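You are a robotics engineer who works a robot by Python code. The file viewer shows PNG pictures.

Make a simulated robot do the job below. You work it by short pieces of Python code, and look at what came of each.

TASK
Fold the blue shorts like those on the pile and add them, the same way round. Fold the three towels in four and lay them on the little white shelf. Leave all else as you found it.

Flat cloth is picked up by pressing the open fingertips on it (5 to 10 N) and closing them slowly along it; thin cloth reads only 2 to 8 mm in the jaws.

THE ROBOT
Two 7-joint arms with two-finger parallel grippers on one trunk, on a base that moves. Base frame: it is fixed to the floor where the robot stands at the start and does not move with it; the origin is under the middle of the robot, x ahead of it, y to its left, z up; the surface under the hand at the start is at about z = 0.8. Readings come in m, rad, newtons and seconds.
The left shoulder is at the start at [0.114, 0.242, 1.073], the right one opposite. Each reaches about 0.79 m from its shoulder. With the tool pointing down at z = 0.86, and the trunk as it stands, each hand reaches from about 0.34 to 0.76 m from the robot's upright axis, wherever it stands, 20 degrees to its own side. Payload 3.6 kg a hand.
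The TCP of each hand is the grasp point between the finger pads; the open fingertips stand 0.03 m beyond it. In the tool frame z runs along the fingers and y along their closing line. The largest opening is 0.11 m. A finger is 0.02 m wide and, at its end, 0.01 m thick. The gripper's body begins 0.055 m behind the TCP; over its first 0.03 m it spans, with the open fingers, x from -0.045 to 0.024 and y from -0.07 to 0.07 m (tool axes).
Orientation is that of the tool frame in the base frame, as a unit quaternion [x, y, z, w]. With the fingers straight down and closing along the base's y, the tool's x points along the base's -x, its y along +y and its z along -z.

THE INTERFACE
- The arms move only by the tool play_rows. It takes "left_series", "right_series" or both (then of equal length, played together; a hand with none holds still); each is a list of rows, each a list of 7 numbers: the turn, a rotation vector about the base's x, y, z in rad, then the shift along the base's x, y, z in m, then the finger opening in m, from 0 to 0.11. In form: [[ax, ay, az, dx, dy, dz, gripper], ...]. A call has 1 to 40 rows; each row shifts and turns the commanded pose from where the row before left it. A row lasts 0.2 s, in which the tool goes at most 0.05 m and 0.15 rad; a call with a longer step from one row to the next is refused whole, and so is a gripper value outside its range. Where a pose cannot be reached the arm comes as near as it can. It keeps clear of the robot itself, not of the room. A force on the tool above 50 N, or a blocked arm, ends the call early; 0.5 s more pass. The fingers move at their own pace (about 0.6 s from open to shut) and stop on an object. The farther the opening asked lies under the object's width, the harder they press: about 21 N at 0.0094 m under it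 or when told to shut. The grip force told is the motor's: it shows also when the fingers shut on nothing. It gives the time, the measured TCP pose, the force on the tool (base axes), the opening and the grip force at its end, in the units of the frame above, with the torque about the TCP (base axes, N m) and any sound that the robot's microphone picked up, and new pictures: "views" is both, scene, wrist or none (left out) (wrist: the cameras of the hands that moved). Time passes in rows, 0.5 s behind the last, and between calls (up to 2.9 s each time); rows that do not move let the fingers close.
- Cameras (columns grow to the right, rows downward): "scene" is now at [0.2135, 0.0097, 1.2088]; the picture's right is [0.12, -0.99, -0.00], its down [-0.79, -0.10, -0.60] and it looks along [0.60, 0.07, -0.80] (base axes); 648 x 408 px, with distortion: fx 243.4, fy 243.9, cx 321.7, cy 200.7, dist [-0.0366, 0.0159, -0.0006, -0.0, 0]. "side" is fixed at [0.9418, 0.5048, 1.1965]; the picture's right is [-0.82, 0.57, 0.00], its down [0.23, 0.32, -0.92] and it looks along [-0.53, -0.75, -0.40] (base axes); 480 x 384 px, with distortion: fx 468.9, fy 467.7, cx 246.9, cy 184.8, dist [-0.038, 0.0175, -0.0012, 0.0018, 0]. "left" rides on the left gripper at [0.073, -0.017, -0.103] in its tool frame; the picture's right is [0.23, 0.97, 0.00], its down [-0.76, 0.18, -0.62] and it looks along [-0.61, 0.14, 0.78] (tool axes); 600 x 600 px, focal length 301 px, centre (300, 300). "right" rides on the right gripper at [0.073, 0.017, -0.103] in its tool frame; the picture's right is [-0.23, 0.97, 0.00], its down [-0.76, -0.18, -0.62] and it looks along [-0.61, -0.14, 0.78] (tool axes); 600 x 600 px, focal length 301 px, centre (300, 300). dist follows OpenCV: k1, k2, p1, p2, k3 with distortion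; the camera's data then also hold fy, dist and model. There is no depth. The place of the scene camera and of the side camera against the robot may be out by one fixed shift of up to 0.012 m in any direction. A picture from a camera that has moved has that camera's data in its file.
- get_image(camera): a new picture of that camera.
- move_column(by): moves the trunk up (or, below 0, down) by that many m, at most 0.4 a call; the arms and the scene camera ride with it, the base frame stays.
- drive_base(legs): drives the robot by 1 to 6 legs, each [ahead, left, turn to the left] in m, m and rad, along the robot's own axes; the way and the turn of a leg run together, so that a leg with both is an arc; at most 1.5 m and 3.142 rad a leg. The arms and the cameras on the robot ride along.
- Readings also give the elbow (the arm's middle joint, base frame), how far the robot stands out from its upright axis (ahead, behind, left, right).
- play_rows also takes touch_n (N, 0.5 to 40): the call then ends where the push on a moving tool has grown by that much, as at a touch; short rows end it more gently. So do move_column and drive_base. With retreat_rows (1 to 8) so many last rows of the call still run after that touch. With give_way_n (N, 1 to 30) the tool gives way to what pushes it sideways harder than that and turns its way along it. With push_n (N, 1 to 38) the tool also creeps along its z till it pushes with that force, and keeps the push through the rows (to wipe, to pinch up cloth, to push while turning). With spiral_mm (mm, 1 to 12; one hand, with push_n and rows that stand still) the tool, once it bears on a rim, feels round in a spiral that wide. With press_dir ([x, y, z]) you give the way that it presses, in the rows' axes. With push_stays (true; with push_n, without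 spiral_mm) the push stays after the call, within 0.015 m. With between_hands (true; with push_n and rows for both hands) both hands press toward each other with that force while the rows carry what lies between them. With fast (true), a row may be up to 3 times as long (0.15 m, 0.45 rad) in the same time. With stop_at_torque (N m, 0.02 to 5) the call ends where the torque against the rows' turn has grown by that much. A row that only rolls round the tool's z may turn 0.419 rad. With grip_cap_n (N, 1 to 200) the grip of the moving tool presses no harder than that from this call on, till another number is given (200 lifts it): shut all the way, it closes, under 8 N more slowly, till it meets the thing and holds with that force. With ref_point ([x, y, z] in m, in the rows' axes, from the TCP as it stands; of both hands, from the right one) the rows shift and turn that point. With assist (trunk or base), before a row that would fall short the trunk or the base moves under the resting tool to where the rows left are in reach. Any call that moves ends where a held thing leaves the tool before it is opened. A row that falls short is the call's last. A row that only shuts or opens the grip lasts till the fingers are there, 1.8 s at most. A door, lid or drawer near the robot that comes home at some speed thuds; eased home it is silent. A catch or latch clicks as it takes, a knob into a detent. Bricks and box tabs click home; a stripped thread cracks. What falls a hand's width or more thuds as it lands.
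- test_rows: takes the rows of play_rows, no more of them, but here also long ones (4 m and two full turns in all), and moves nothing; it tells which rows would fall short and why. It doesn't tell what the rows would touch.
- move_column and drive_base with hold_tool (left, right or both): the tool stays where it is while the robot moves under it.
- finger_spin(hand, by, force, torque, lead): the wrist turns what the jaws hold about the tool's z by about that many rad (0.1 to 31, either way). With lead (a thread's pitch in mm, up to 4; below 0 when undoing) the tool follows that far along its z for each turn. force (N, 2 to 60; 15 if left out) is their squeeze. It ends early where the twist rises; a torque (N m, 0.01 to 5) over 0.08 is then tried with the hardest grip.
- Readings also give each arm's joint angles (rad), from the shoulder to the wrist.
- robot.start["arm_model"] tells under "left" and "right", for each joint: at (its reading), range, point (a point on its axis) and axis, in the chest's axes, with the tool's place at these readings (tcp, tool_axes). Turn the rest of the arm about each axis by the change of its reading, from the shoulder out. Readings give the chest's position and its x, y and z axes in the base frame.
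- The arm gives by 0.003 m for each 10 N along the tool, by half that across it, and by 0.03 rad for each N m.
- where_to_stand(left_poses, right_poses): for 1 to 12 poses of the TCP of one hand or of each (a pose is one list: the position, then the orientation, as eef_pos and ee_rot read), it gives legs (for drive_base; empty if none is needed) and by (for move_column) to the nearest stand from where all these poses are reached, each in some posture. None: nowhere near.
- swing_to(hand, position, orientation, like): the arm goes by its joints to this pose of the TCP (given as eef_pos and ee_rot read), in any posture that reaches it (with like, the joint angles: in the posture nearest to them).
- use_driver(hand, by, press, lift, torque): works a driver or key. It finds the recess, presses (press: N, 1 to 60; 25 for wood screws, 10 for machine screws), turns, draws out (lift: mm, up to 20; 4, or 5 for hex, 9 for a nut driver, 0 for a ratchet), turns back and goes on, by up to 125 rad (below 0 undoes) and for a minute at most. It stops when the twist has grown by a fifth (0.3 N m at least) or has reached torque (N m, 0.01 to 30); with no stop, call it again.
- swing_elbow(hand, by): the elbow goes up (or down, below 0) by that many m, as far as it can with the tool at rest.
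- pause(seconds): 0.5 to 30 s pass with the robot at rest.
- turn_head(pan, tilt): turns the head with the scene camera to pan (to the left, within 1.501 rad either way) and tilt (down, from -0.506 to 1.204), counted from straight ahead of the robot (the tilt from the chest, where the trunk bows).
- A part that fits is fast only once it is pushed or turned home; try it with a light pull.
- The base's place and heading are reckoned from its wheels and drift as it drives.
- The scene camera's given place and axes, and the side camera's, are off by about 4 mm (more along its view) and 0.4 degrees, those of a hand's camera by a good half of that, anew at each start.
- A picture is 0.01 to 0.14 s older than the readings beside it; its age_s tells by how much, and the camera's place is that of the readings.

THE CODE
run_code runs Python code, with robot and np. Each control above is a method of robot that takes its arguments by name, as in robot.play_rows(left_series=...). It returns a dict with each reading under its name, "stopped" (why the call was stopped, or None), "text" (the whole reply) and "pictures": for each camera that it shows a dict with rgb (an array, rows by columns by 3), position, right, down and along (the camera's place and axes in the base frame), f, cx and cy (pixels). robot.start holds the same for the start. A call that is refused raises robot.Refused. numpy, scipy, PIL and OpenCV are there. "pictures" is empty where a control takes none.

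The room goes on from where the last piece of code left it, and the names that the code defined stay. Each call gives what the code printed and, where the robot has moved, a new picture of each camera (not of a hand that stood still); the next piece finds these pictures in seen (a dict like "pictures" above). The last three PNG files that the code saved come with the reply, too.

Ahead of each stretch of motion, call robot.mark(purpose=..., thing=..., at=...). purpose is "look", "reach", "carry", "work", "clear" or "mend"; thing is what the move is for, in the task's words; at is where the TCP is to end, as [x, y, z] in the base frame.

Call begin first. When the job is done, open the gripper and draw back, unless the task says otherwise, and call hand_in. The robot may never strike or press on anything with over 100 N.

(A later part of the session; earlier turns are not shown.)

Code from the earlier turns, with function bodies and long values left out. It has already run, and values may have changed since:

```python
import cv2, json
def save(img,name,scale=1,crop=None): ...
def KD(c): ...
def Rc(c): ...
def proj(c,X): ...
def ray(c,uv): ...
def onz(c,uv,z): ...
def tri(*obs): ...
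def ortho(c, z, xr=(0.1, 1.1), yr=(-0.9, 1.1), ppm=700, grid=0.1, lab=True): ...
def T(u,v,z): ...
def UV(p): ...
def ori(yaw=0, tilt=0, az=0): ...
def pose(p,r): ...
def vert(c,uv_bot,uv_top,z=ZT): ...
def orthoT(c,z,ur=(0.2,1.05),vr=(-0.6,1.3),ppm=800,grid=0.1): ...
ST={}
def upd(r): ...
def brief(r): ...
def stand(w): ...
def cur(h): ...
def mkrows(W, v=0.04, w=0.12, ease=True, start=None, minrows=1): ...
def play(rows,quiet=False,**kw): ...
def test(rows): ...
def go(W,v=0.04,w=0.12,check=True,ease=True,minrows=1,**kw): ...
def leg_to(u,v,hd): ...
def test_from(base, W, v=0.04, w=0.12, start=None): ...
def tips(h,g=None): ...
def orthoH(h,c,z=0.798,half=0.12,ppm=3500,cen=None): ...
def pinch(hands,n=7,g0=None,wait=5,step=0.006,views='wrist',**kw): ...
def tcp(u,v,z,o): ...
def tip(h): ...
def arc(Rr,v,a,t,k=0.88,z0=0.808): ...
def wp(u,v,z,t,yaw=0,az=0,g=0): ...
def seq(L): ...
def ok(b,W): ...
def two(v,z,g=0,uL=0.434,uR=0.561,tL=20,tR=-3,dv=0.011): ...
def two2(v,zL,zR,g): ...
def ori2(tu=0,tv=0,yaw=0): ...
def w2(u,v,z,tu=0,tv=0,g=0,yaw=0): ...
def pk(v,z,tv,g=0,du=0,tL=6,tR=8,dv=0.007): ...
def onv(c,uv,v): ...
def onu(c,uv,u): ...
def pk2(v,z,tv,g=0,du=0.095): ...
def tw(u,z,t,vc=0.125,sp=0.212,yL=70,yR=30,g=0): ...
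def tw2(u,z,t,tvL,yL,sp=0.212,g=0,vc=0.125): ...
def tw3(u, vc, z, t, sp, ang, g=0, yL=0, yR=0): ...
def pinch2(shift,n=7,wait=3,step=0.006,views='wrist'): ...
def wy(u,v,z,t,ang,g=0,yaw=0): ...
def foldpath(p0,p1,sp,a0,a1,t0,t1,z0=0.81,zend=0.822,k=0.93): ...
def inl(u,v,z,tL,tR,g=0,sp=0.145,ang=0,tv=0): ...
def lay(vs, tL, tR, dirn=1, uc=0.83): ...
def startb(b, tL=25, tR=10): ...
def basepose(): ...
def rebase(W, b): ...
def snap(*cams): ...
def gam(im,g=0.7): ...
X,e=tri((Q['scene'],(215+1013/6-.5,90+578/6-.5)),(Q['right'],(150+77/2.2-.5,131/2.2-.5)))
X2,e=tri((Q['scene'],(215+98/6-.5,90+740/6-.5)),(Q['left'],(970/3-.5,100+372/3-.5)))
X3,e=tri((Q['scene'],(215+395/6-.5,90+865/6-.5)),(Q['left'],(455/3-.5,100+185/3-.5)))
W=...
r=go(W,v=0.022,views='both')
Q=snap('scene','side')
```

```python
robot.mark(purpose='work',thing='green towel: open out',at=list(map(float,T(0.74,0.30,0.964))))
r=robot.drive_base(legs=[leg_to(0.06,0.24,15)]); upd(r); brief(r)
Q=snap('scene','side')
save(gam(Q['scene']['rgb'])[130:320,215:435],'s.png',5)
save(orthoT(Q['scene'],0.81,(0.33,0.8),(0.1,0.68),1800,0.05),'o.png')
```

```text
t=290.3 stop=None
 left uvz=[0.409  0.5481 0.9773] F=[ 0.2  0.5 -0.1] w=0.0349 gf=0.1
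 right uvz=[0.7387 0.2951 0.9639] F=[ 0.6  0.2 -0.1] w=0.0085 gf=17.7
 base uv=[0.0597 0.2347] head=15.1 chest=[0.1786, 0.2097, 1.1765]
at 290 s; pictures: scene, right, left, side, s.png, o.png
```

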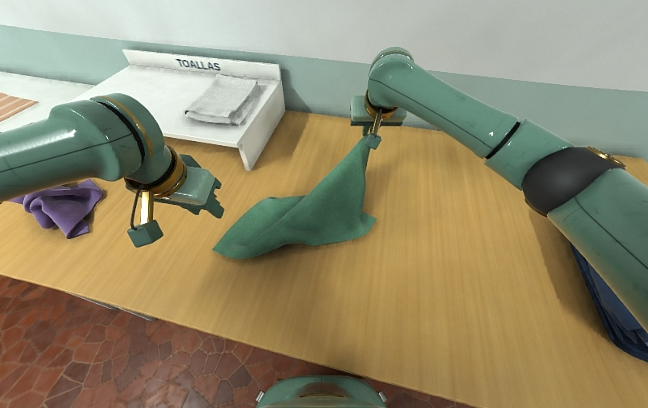

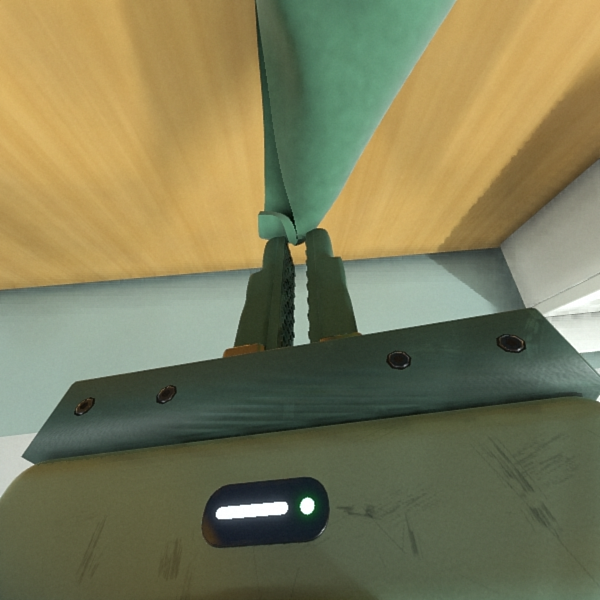

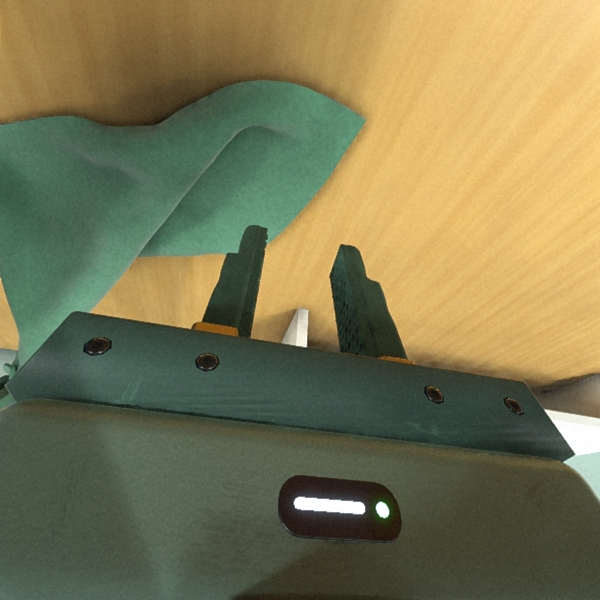

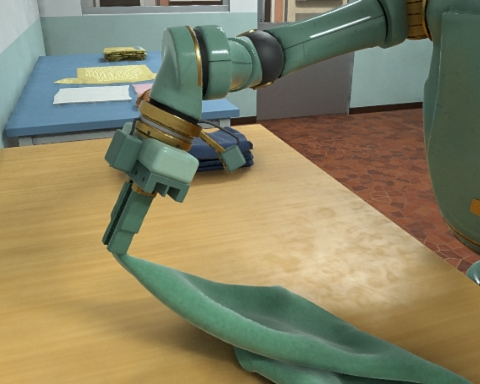

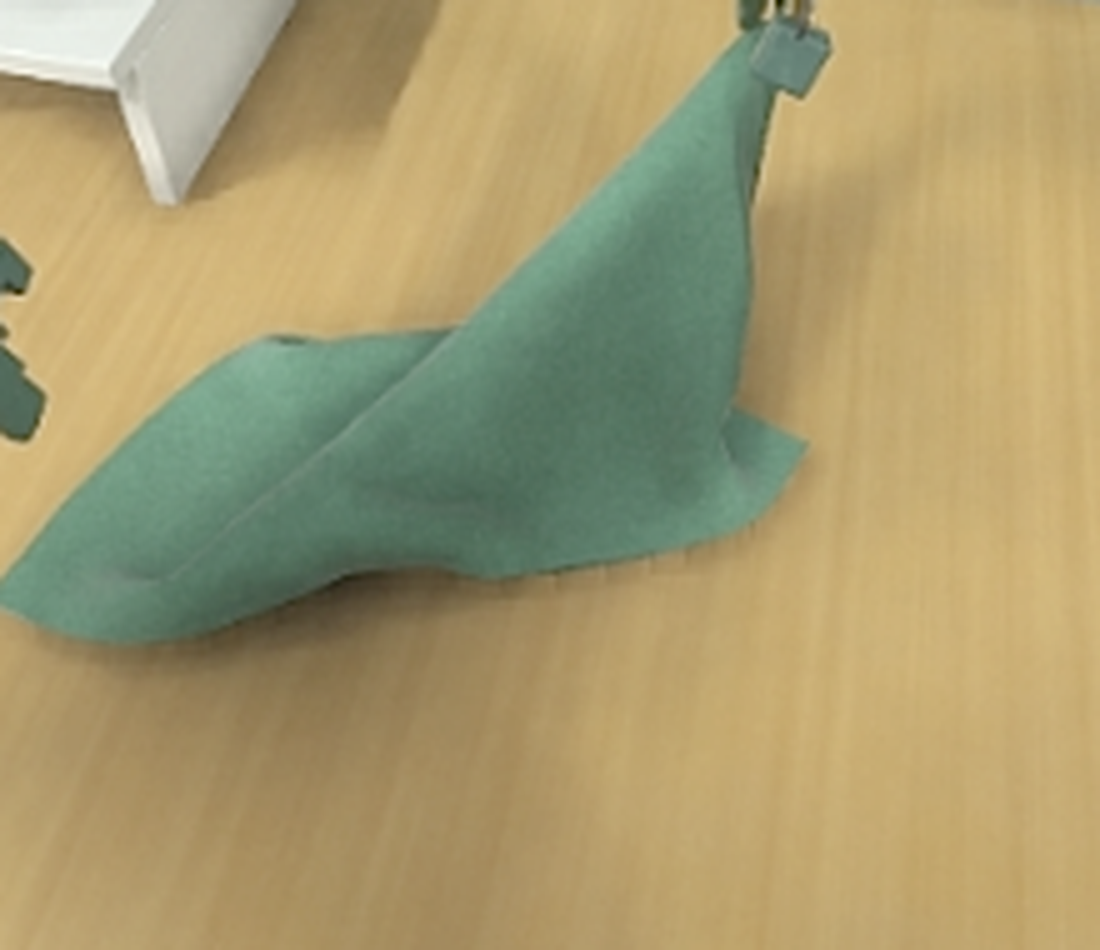

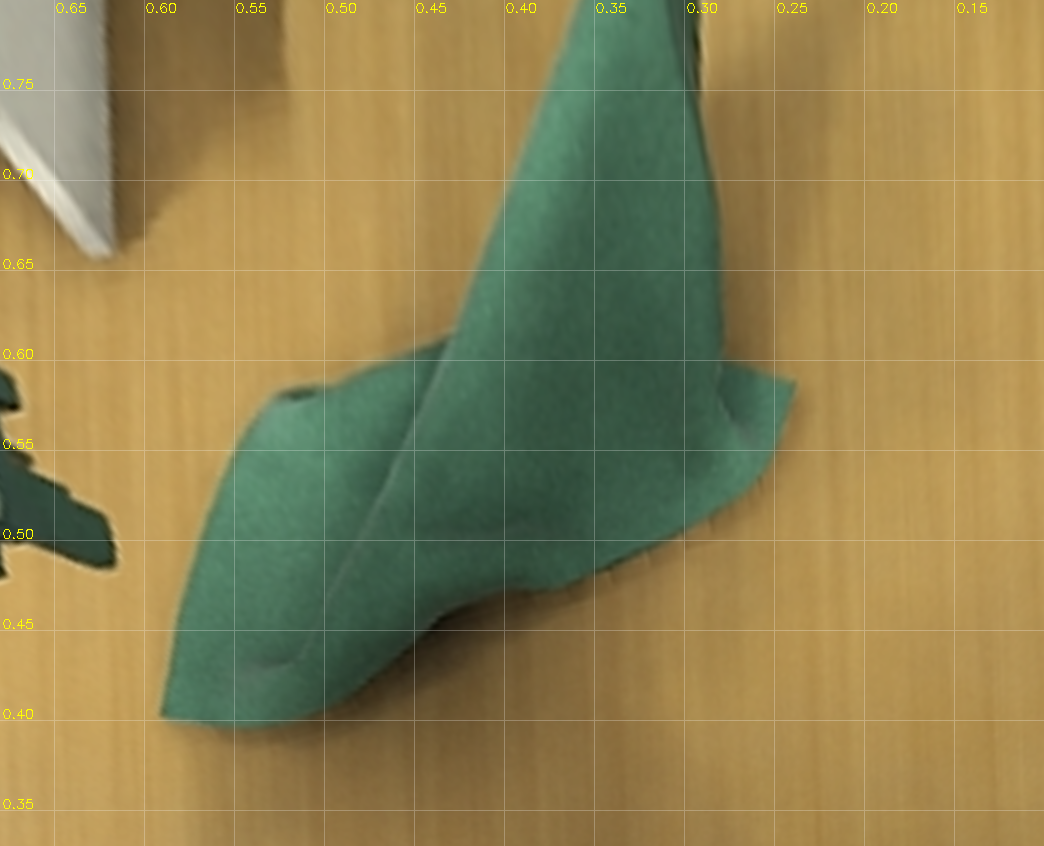

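```python
for yw,az,t in [(55,0,15),(50,-20,15),(45,0,20),(35,0,15)]:
    W={'left':[wp(0.47,0.40,0.93,15,25,5,0.034),wp(0.545,0.265,0.89,t,yw,az,0.034),wp(0.56,0.25,0.845,t,yw,az,0.034)],'right':[wy(0.76,0.30,0.945,31,15,0),wy(0.775,0.305,0.95,33,15,0),wy(0.785,0.305,0.95,34,15,0)]}
    Wt={'left':W['left']+[wp(0.575,0.255,0.81,t,yw,az,0.034)],'right':W['right']+W['right'][-1:]}
    tt=test(mkrows(Wt,0.035,0.13)); print(yw,az,t,tt[:200])
    if 'every row' in tt: break
else: raise RuntimeError
robot.mark(purpose='reach',thing='green towel',at=list(map(float,W['left'][-1][0])))
r=go(W,v=0.035,w=0.13,views='both')
P=r['pictures']
save(orthoH('left',P['left'],0.805,0.11,3600),'w.png')
```

```text
55 0 15 every row is in reach
t=293.1 stop=None
 left uvz=[0.5527 0.2498 0.8723] F=[0.  0.4 0. ] w=0.0349 gf=0.1
 right uvz=[0.77   0.3011 0.9736] F=[ 0.5  0.5 -0.4] w=0.0085 gf=18.4
 base uv=[0.0597 0.2347] head=15.1 chest=[0.1785, 0.2095, 1.177]
 left joints allow a turn about the tool's z of: [5.585, -0.349]
 right joints allow a turn about the tool's z of: [1.92, -4.189]
at 293 s; pictures: scene, right, left, side, w.png
```

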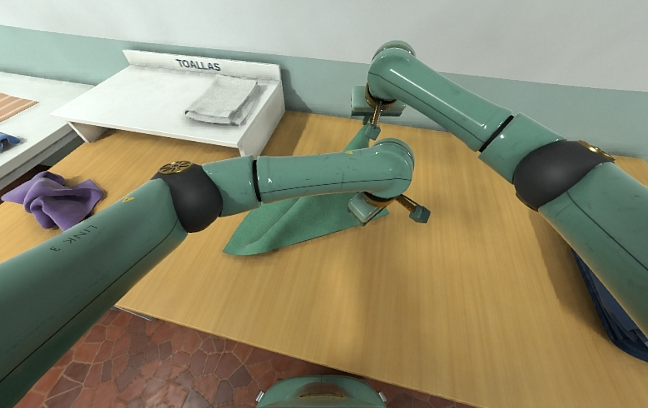

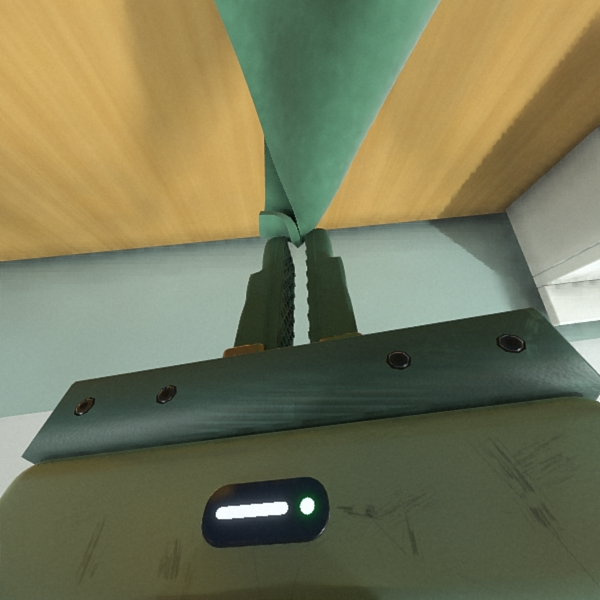

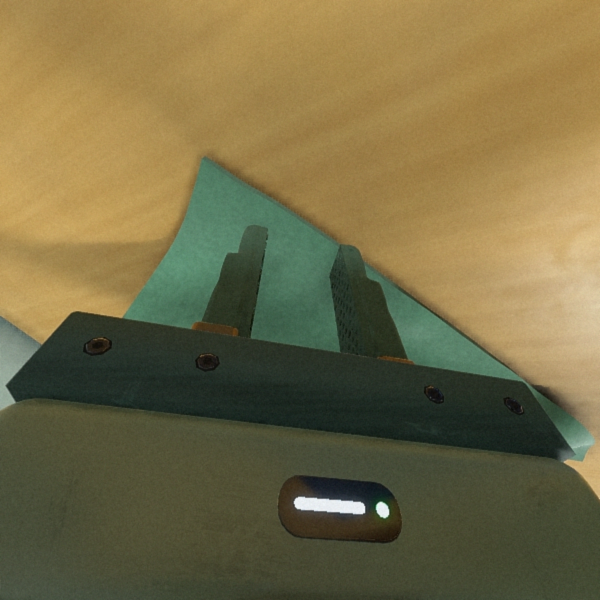

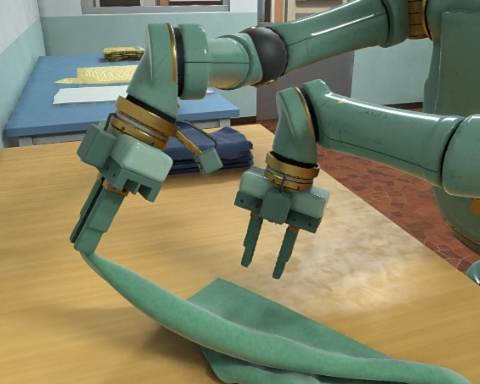

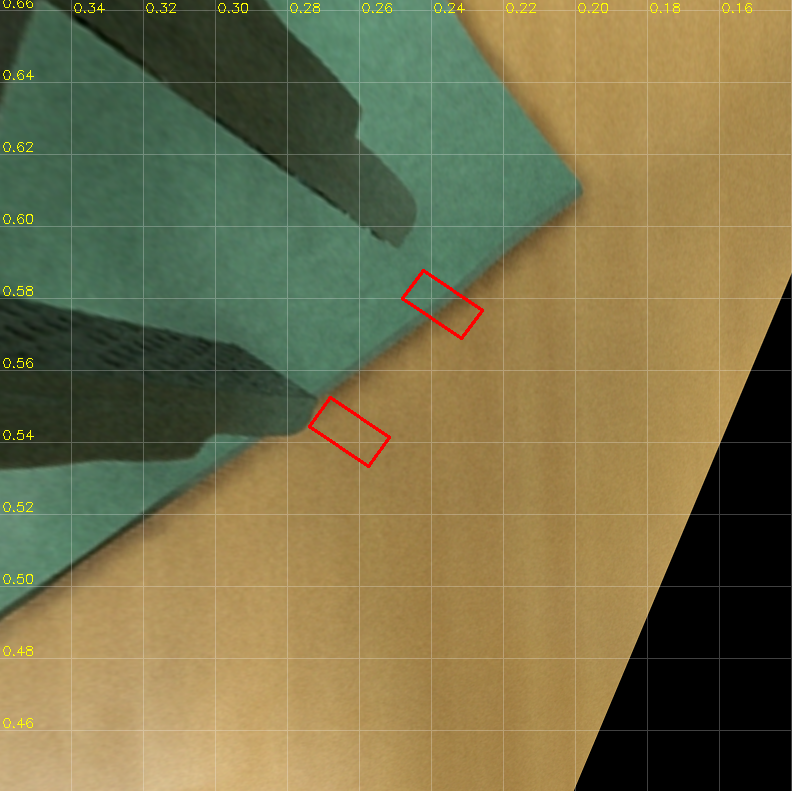

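```python
W={'left':[wp(0.603,0.236,0.832,17,60,0,0.034),wp(0.611,0.235,0.816,17,61,0,0.034)]}
robot.mark(purpose='reach',thing='green towel',at=list(map(float,W['left'][-1][0])))
go(W,v=0.02,quiet=True)
r=pinch(['left'],n=7,wait=3,views='wrist')
print(tip('left'))
```

```text
t=297.8 stop=None
 left uvz=[0.6025 0.2353 0.8363] F=[1.3 1.7 6.7] w=0.0000 gf=16.4
 right uvz=[0.7695 0.3012 0.9735] F=[0.4 0.2 0.1] w=0.0085 gf=18.0
 base uv=[0.0597 0.2347] head=15.1 chest=[0.1781, 0.2098, 1.177]
 left_mean force: [0.29, 1.39, 4.74]
 right_mean force: [0.34, 0.38, -0.18]
 left joints allow a turn about the tool's z of: [5.411, -0.524]
[0.6107 0.2353 0.8095]
at 298 s; pictures: scene, left, side
```

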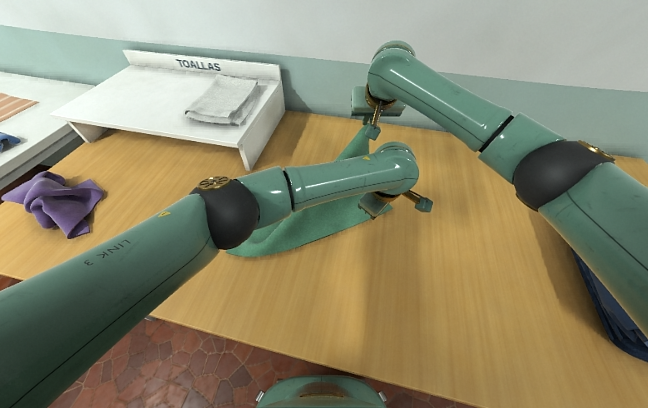

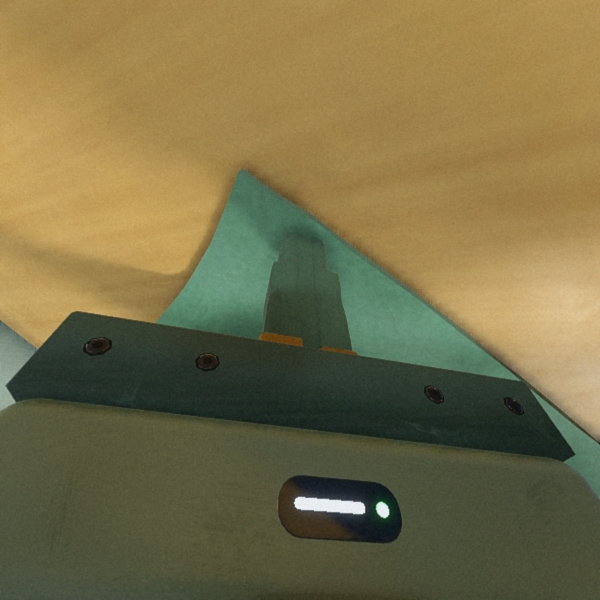

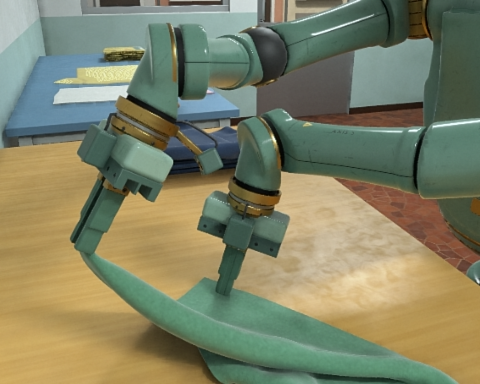

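```python
c=seen['left']
for p in [(243,170),(205,255),(400,290)]: print(np.round(UV(onz(c,p,0.806)),4))
for yw,t in [(50,15),(45,18),(38,20),(30,20),(20,20)]:
    W={'left':[wp(0.61,0.235,0.825,17,58,5,0.008),wy(0.612,0.232,0.832,t,yw,0.036),wy(0.615,0.232,0.81,t,yw,0.036)]}
    print(yw,t,test(mkrows(W,0.02,0.13))[:200])
```

```text
[0.6263 0.1919 0.806 ]
[0.6709 0.2324 0.806 ]
[0.5652 0.2633 0.806 ]
50 15 left hand would fall short: row 3, 4, 5 (row 3: joint 2 at its end (1 is at the shoulder); short by 0.004 m and 0.087 rad; the last pose is in reach with the trunk moved by -0.2 m; with assist the rob
45 18 left hand would fall short: row 4, 5, 6 (row 4: joint 2 at its end (1 is at the shoulder); short by 0.005 m and 0.122 rad; the last pose is in reach with the trunk moved by -0.2 m; with assist the rob
38 20 left hand would fall short: row 5, 6, 7 (row 5: joint 2 at its end (1 is at the shoulder); short by 0.002 m and 0.105 rad; the last pose is in reach with the trunk moved by -0.2 m; with assist the rob
30 20 left hand would fall short: row 6, 7 (row 6: joint 2 at its end (1 is at the shoulder); short by 0.011 m and 0.052 rad; the last pose is in reach with the trunk moved by -0.2 m; with assist the robot 
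20 20 every row is in reach
at 298 s; pictures: scene, side
```

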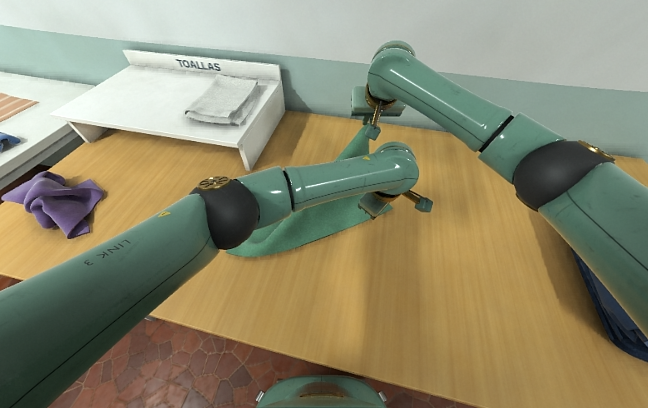

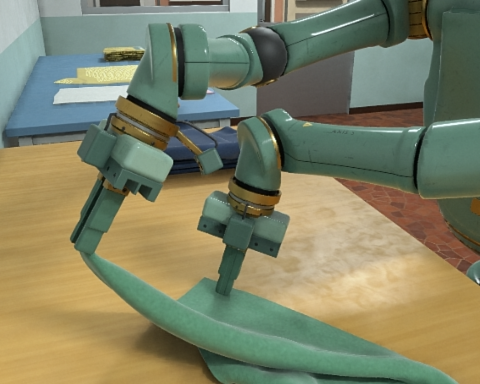

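```python
W={'left':[wp(0.611,0.235,0.826,17,58,3,0.01),wy(0.616,0.233,0.833,20,30,0.036),wy(0.620,0.232,0.826,21,20,0.036),wy(0.620,0.232,0.816,21,20,0.036)]}
W['left'][1]=wp(0.616,0.233,0.833,19,35,12,0.036)
print(test(mkrows({'left':W['left']+[wy(0.620,0.232,0.806,21,20,0.036)]},0.02,0.13))[:200])
robot.mark(purpose='mend',thing='green towel: pinch the corner again',at=list(map(float,W['left'][-1][0])))
go(W,v=0.015,w=0.13,quiet=True)
r=pinch(['left'],n=7,wait=3,views='wrist')
print(tip('left'))
```

```text
every row is in reach
t=302.2 stop=None
 left uvz=[0.6105 0.2282 0.8362] F=[0.3 2.4 7.3] w=0.0048 gf=12.9
 right uvz=[0.7696 0.3013 0.9734] F=[ 0.8  0.2 -0.4] w=0.0085 gf=17.4
 base uv=[0.0597 0.2347] head=15.1 chest=[0.1782, 0.2098, 1.1769]
 left_mean force: [0.31, 1.15, 5.48]
 right_mean force: [0.69, 0.33, -0.04]
 left joints allow a turn about the tool's z of: [4.712, -1.222]
[0.6201 0.2317 0.8101]
at 302 s; pictures: scene, left, side
```

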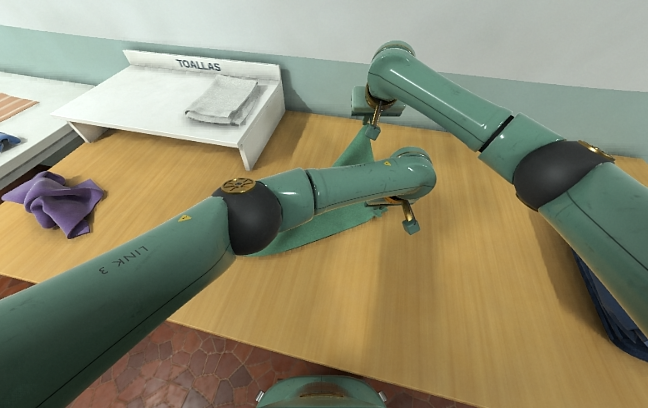

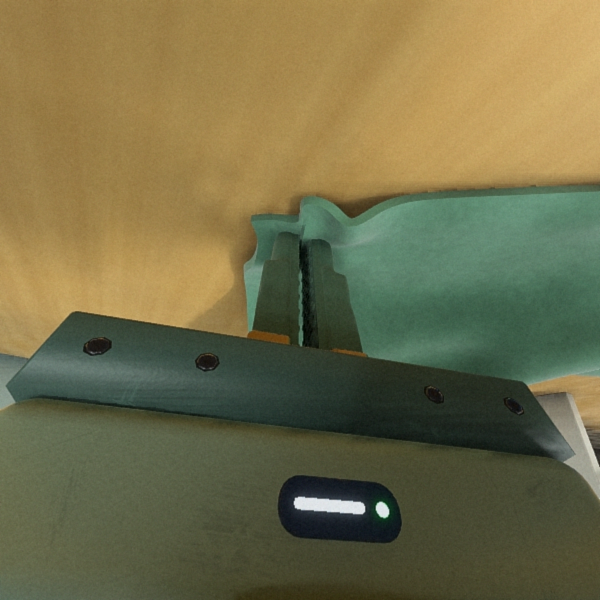

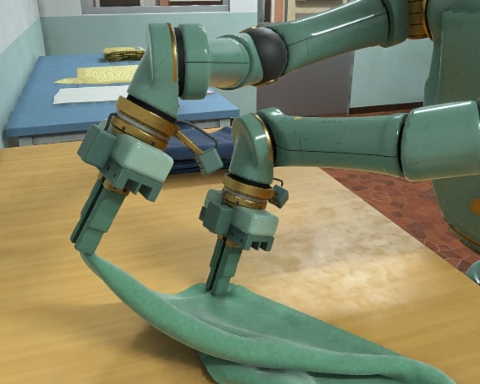

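```python
def pr(L,Rr,tl,tr,yl,yr,az=15,g=0): return {'left':wp(*L,tl,yl,az,g),'right':wp(*Rr,tr,yr,az,g)}
W=seq([pr((0.612,0.24,0.86),(0.785,0.295,0.96),22,34,14,16),pr((0.575,0.275,0.97),(0.785,0.24,1.02),28,36,-18,20),pr((0.59,0.35,1.11),(0.735,0.19,1.12),38,42,-48,20),pr((0.645,0.385,1.28),(0.70,0.172,1.28),54,54,-60,18)])
print(test(mkrows(W,0.035,0.13))[:300])
robot.mark(purpose='work',thing='green towel: open out',at=list(map(float,W['left'][-1][0])))
r=go(W,v=0.032,w=0.12,views='both')
Q=snap('scene','side')
```

```text
every row is in reach
t=306.3 stop=None
 left uvz=[0.6234 0.3793 1.294 ] F=[-0.1  0.1 -0.8] w=0.0034 gf=20.8
 right uvz=[0.6778 0.1655 1.2971] F=[ 1.1  0.3 -0.2] w=0.0085 gf=17.8
 base uv=[0.0597 0.2347] head=15.1 chest=[0.1787, 0.2098, 1.1759]
 left joints allow a turn about the tool's z of: [3.491, -2.443]
 right joints allow a turn about the tool's z of: [1.396, -4.538]
at 308 s; pictures: scene, right, left, side
```

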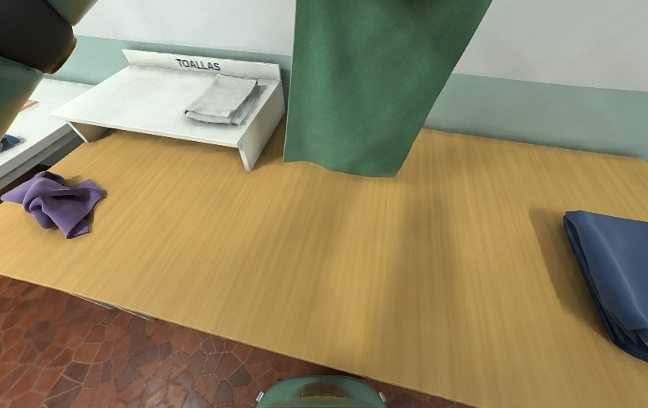

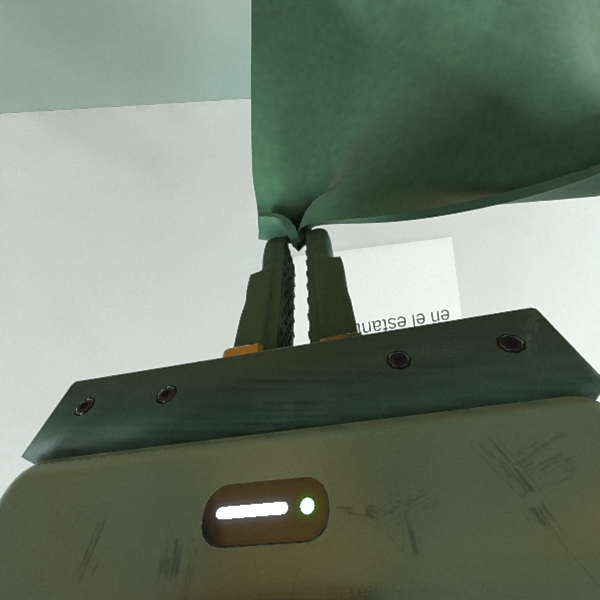

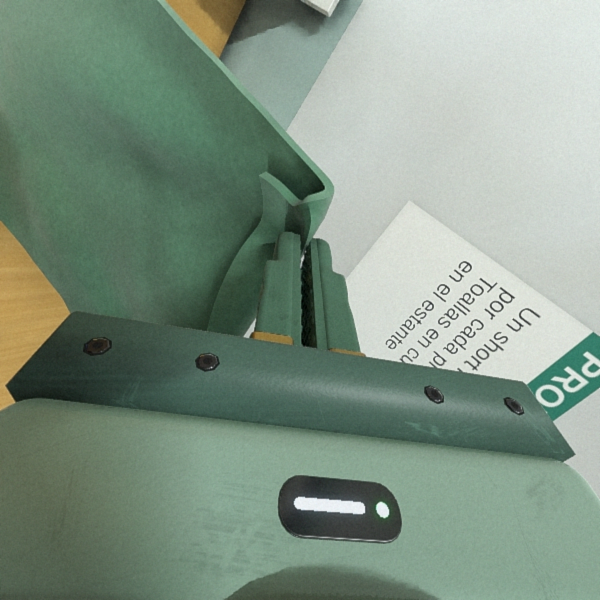

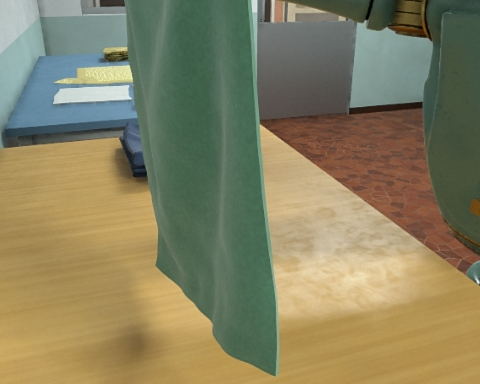

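```python
a,e1=tri((Q['side'],(276,376)),(Q['scene'],(283,162))); b,e2=tri((Q['side'],(157,265)),(Q['scene'],(395,176)))
print(UV(a),UV(b),e1,e2,np.linalg.norm(a-b))
def rp(a,l,z,t,yl,yr,sp=0.222,g=0): return {'left':wp(a,l+sp/2,z,t,yl,0,g),'right':wp(a,l-sp/2,z,t,yr,0,g)}
RB=lambda L:rebase(seq(L),(0,0,0))
l0=-0.04
W1=RB([rp(0.70,-0.075,1.285,58,-72,3),rp(0.785,l0,1.27,62,-70,2)])
W2=RB([rp(0.765,l0,1.225,60,-70,2),rp(0.58,l0,1.035,45,-70,0),rp(0.42,l0,0.875,26,-70,0),rp(0.365,l0,0.828,18,-70,0)])
print(test(mkrows({h:W1[h]+W2[h] for h in W1},0.04,0.13))[:400])
```

```text
[0.6426 0.4862 0.897 ] [0.7067 0.2091 0.852 ] [0.010761251366479067, 0.010761251366479305] [0.0025790611707480105, 0.0025790611707479766] 0.2879993648043686
every row is in reach
at 309 s; pictures: scene, side
```

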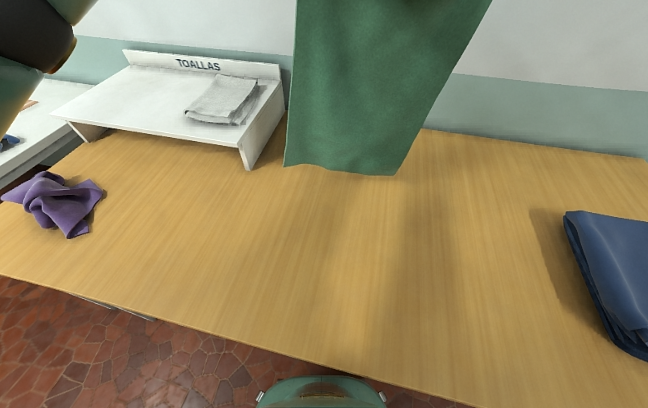

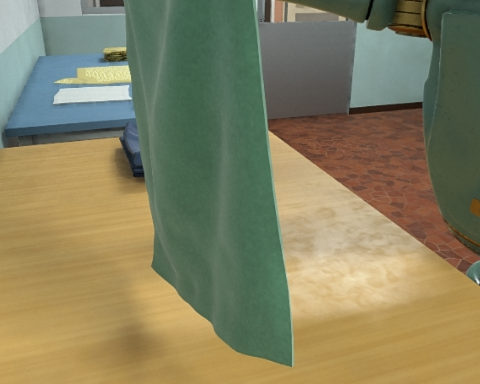

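```python
W1=RB([rp(0.70,-0.075,1.275,58,-72,3),rp(0.795,l0,1.245,62,-70,2)])
robot.mark(purpose='work',thing='green towel: lay flat',at=list(map(float,W1['left'][-1][0])))
r=go(W1,v=0.022,w=0.12,views='none' if False else 'scene')
S=[snap('side')['side']['rgb'] for _ in range(3)]
save(np.hstack(S),'sd.png',1)
```

```text
t=311.9 stop=None
 left uvz=[0.7842 0.5044 1.2573] F=[ 0.2  0.2 -0.4] w=0.0032 gf=20.8
 right uvz=[0.8428 0.2896 1.2572] F=[ 1.1 -0.1  0. ] w=0.0085 gf=18.3
 base uv=[0.0597 0.2347] head=15.1 chest=[0.1788, 0.2096, 1.1759]
 left joints allow a turn about the tool's z of: [2.967, -3.316]
 right joints allow a turn about the tool's z of: [2.793, -4.014]
at 314 s; pictures: scene, right, left, side, sd.png
```

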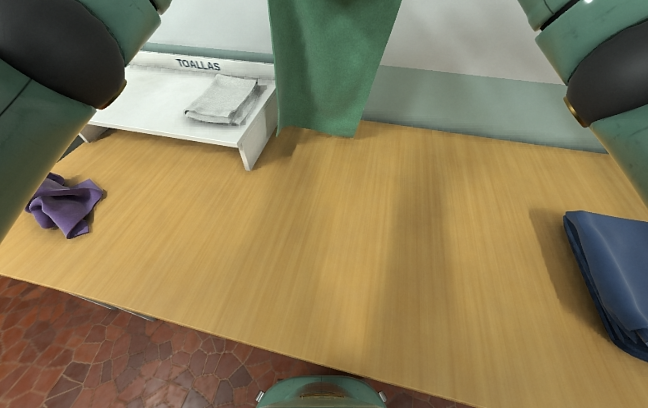

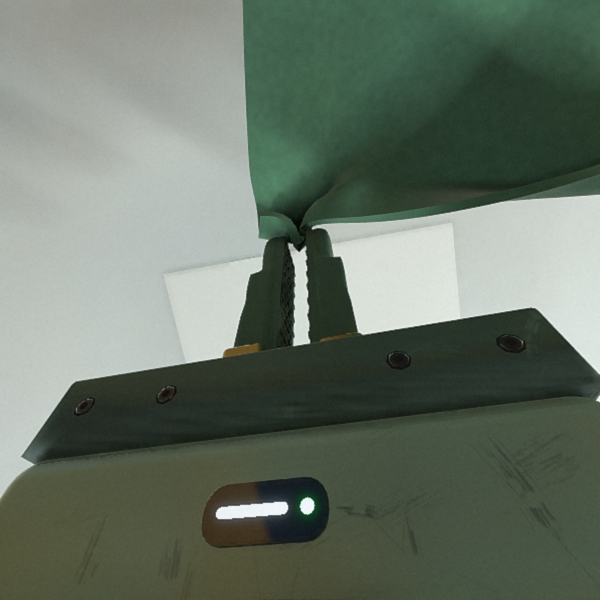

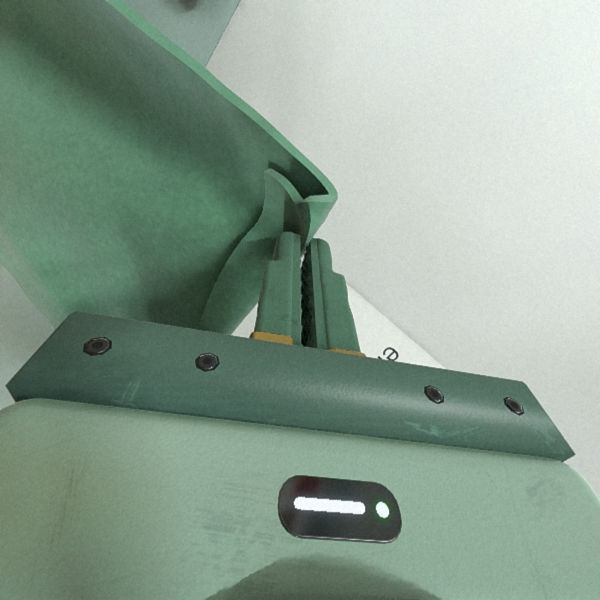

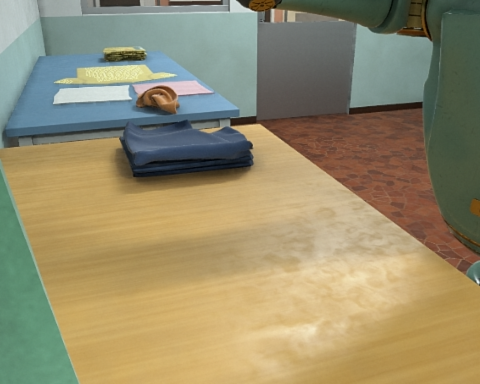

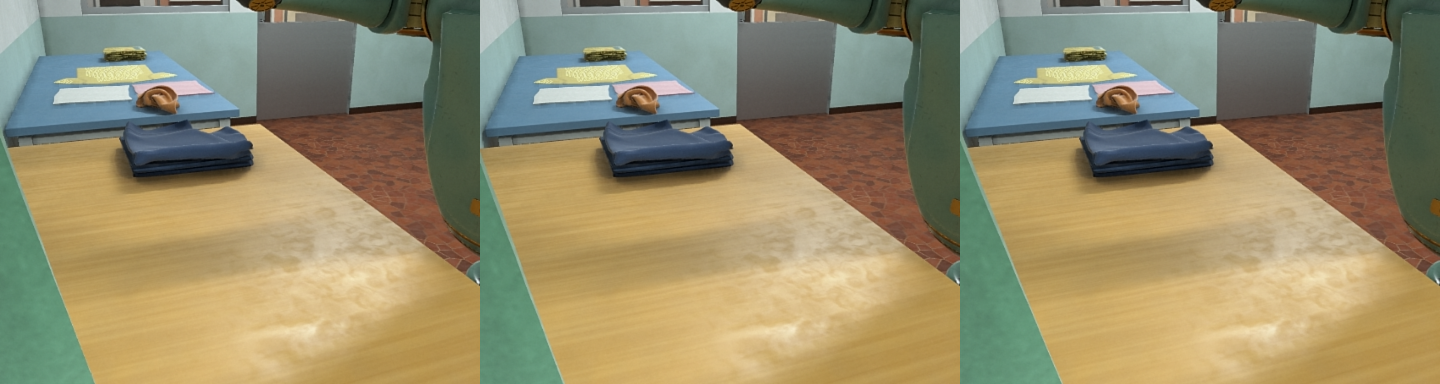

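```python
def rp2(a,l,z,t,yl,yr,sp=0.222,g=0,da=0,dz=0): return {'left':wp(a+da,l+sp/2,z+dz,t,yl,0,g),'right':wp(a,l-sp/2,z,t,yr,0,g)}
W2=RB([rp2(0.765,-0.05,1.21,60,-70,2,dz=-0.01),rp2(0.58,-0.06,1.03,45,-72,0,da=0.006,dz=-0.008),rp2(0.42,-0.06,0.875,26,-72,0,da=0.012),rp2(0.362,-0.06,0.828,18,-72,0,da=0.014)])
robot.mark(purpose='work',thing='green towel: lay flat',at=list(map(float,W2['left'][-1][0])))
r=go(W2,v=0.03,w=0.12,views='both')
```

```text
t=319.9 stop=None
 left uvz=[0.4009 0.3796 0.8553] F=[0.1 0.9 0.2] w=0.0031 gf=20.9
 right uvz=[0.4454 0.1624 0.8546] F=[1.1 0.8 0.1] w=0.0085 gf=17.8
 base uv=[0.0597 0.2347] head=15.1 chest=[0.1782, 0.2096, 1.1769]
 left joints allow a turn about the tool's z of: [4.189, -1.745]
 right joints allow a turn about the tool's z of: [0.873, -5.236]
at 320 s; pictures: scene, right, left, side
```

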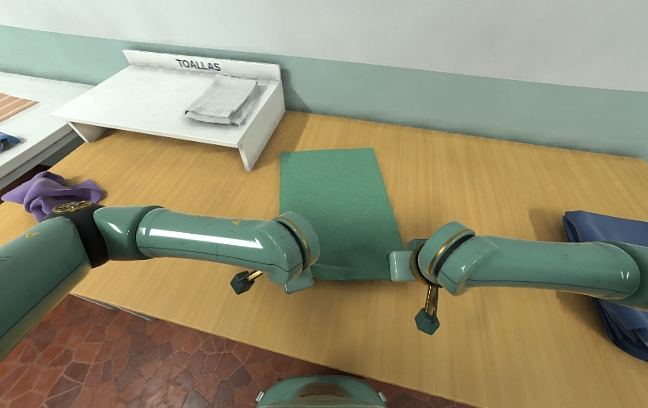

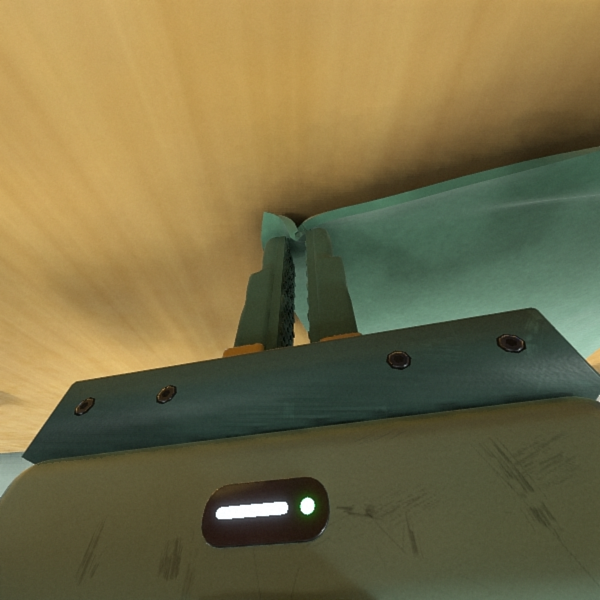

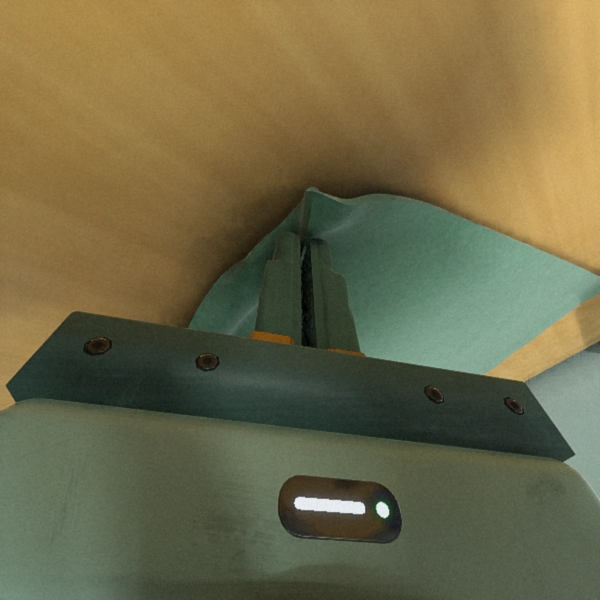

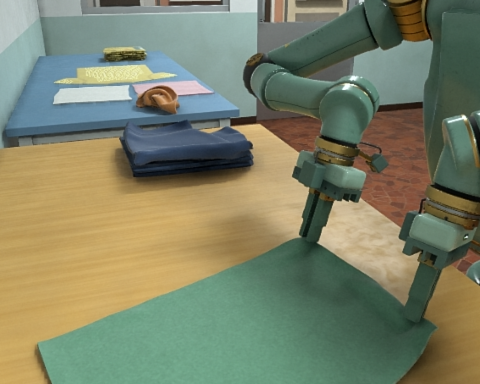

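```python
Wa=RB([rp2(0.358,-0.06,0.826,18,-72,0,sp=0.232,da=0.012)])
Wb=RB([rp2(0.358,-0.06,0.827,18,-72,0,sp=0.24,da=0.012,g=0.034)])
Wc=RB([rp2(0.358,-0.06,0.86,16,-66,0,sp=0.26,da=0.012,g=0.036),{'left':wp(0.385,0.17,0.92,12,-30,0,0.04),'right':wp(0.50,-0.27,0.93,18,0,0,0.04)}])
robot.mark(purpose='clear',thing='green towel',at=list(map(float,Wc['left'][-1][0])))
def chain(*segs):
    # segs: (W,kwargs); one stream of rows
    out=None; st=None
    for W,kw in segs:
        rows=mkrows(W,start=st,**kw)
        out=rows if out is None else {h:np.vstack([out[h],rows[h]]) for h in rows}
        st={h:W[h][-1] for h in W}
    return out
def run(rows,**kw):
    t=test(rows)
    if 'every row is in reach' not in t: print('NOT MOVED',t); raise RuntimeError('reach')
    return play(rows,**kw)
r=run(chain((Wa,dict(v=0.01)),(Wb,dict(minrows=3)),(Wc,dict(v=0.03,w=0.13))),views='both')
Q=snap('scene','side')
def orthoR(c,z,ar,lr,ppm=1600,grid=0.05):
    # top view in the robot's own axes
    x,y,h=ST['robot x, y, heading']; H=int((ar[1]-ar[0])*ppm);Wd=int((lr[1]-lr[0])*ppm)
    A,Lf=np.meshgrid(ar[1]-(np.arange(H)+.5)/ppm,lr[1]-(np.arange(Wd)+.5)/ppm,indexing='ij')
    X=np.c_[x+A.ravel()*np.cos(h)-Lf.ravel()*np.sin(h),y+A.ravel()*np.sin(h)+Lf.ravel()*np.cos(h),np.full(A.size,z)]
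    uv=proj(c,X).astype(np.float32)
    im=cv2.remap(np.ascontiguousarray(c['rgb']).astype(np.uint8),uv[:,0].reshape(H,Wd),uv[:,1].reshape(H,Wd),cv2.INTER_CUBIC)
    ov=im.copy(); xs=np.arange(np.ceil(ar[0]/grid-1e-6)*grid,ar[1],grid); ys=np.arange(np.ceil(lr[0]/grid-1e-6)*grid,lr[1],grid)
    for a in xs: q=int(round((ar[1]-a)*ppm)); cv2.line(ov,(0,q),(Wd,q),(255,255,255),1)
    for l in ys: q=int(round((lr[1]-l)*ppm)); cv2.line(ov,(q,0),(q,H),(255,255,255),1)
    im=cv2.addWeighted(ov,0.25,im,0.75,0)
    for a in xs: cv2.putText(im,'%.2f'%a,(2,int((ar[1]-a)*ppm)-2),0,0.45,(255,255,0),1)
    for l in ys: cv2.putText(im,'%.2f'%l,(int((lr[1]-l)*ppm)+2,12),0,0.45,(255,255,0),1)
    return im
def AL(p):
    x,y,h=ST['robot x, y, heading']; d=np.array(p[:2])-[x,y]
    return np.round([d[0]*np.cos(h)+d[1]*np.sin(h),-d[0]*np.sin(h)+d[1]*np.cos(h),p[2]],4)
save(orthoR(Q['scene'],0.805,(0.28,0.85),(-0.28,0.22),1700),'o.png')
```

```text
t=323.0 stop=None
 left uvz=[0.3814 0.4977 0.9476] F=[ 0.   0.4 -0.4] w=0.0402 gf=0.0
 right uvz=[0.6044 0.1025 0.9571] F=[0.8 0.  0. ] w=0.0405 gf=0.0
 base uv=[0.0597 0.2347] head=15.1 chest=[0.178, 0.2097, 1.1776]
 left joints allow a turn about the tool's z of: [5.061, -1.396]
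 right joints allow a turn about the tool's z of: [1.396, -4.538]
at 323 s; pictures: scene, right, left, side, o.png
```

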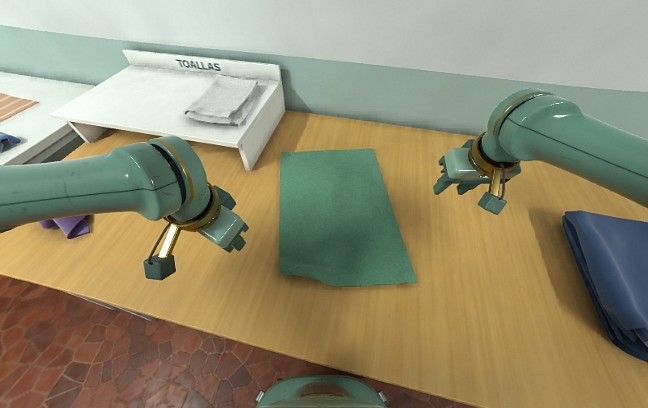

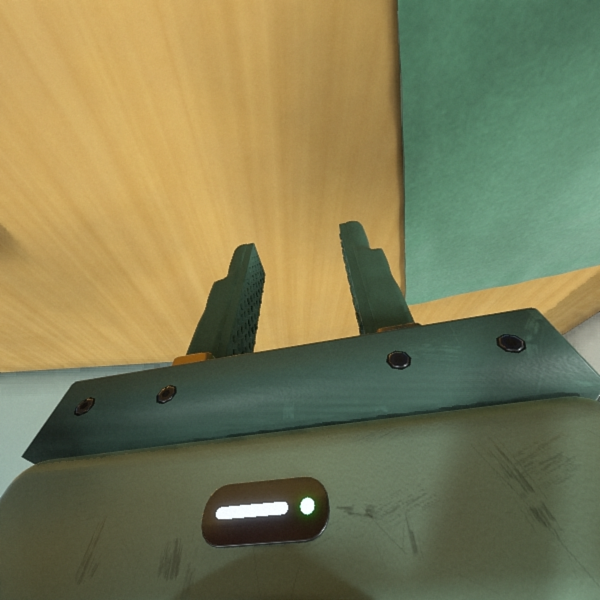

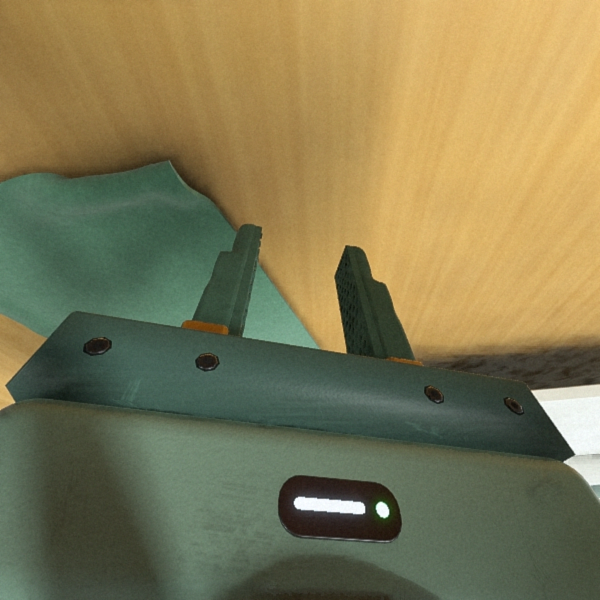

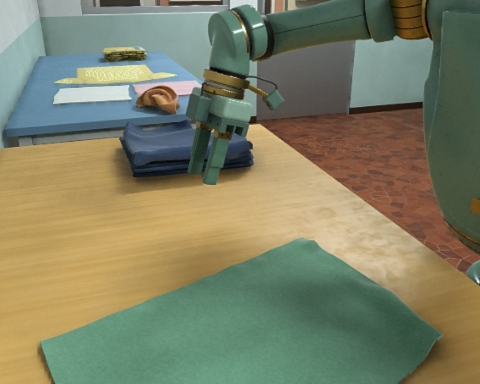

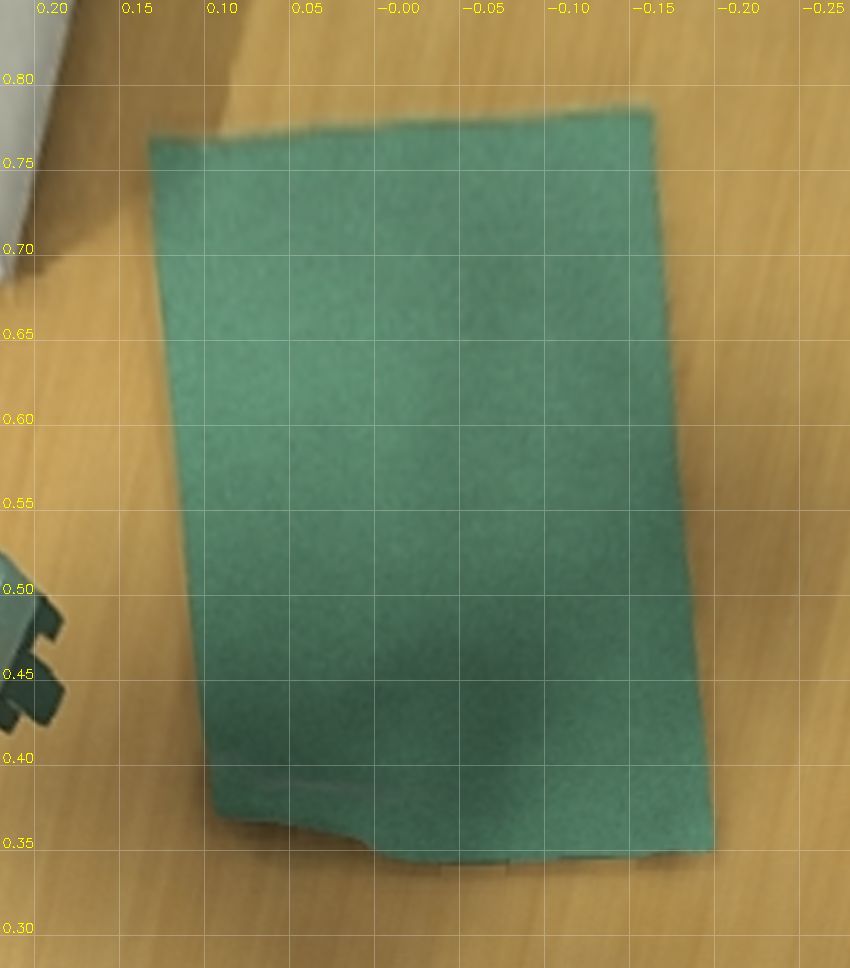

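```python
QL=snap('left')['left']
save(gam(QL['rgb'],0.6)[120:280,0:260],'w.png',4)
save(gam(Q['side']['rgb'],0.6)[270:384,350:470],'sd.png',7)
save(gam(Q['scene']['rgb'],0.6)[245:300,268:350],'s.png',11)
X,e=tri((QL,(168,160)),(Q['side'],(442,335))); print(AL(X),e)
```

```text
[0.3657 0.0725 0.8006] [0.0038160493794643, 0.003816049379464267]
at 323 s; pictures: w.png, sd.png, s.png
```

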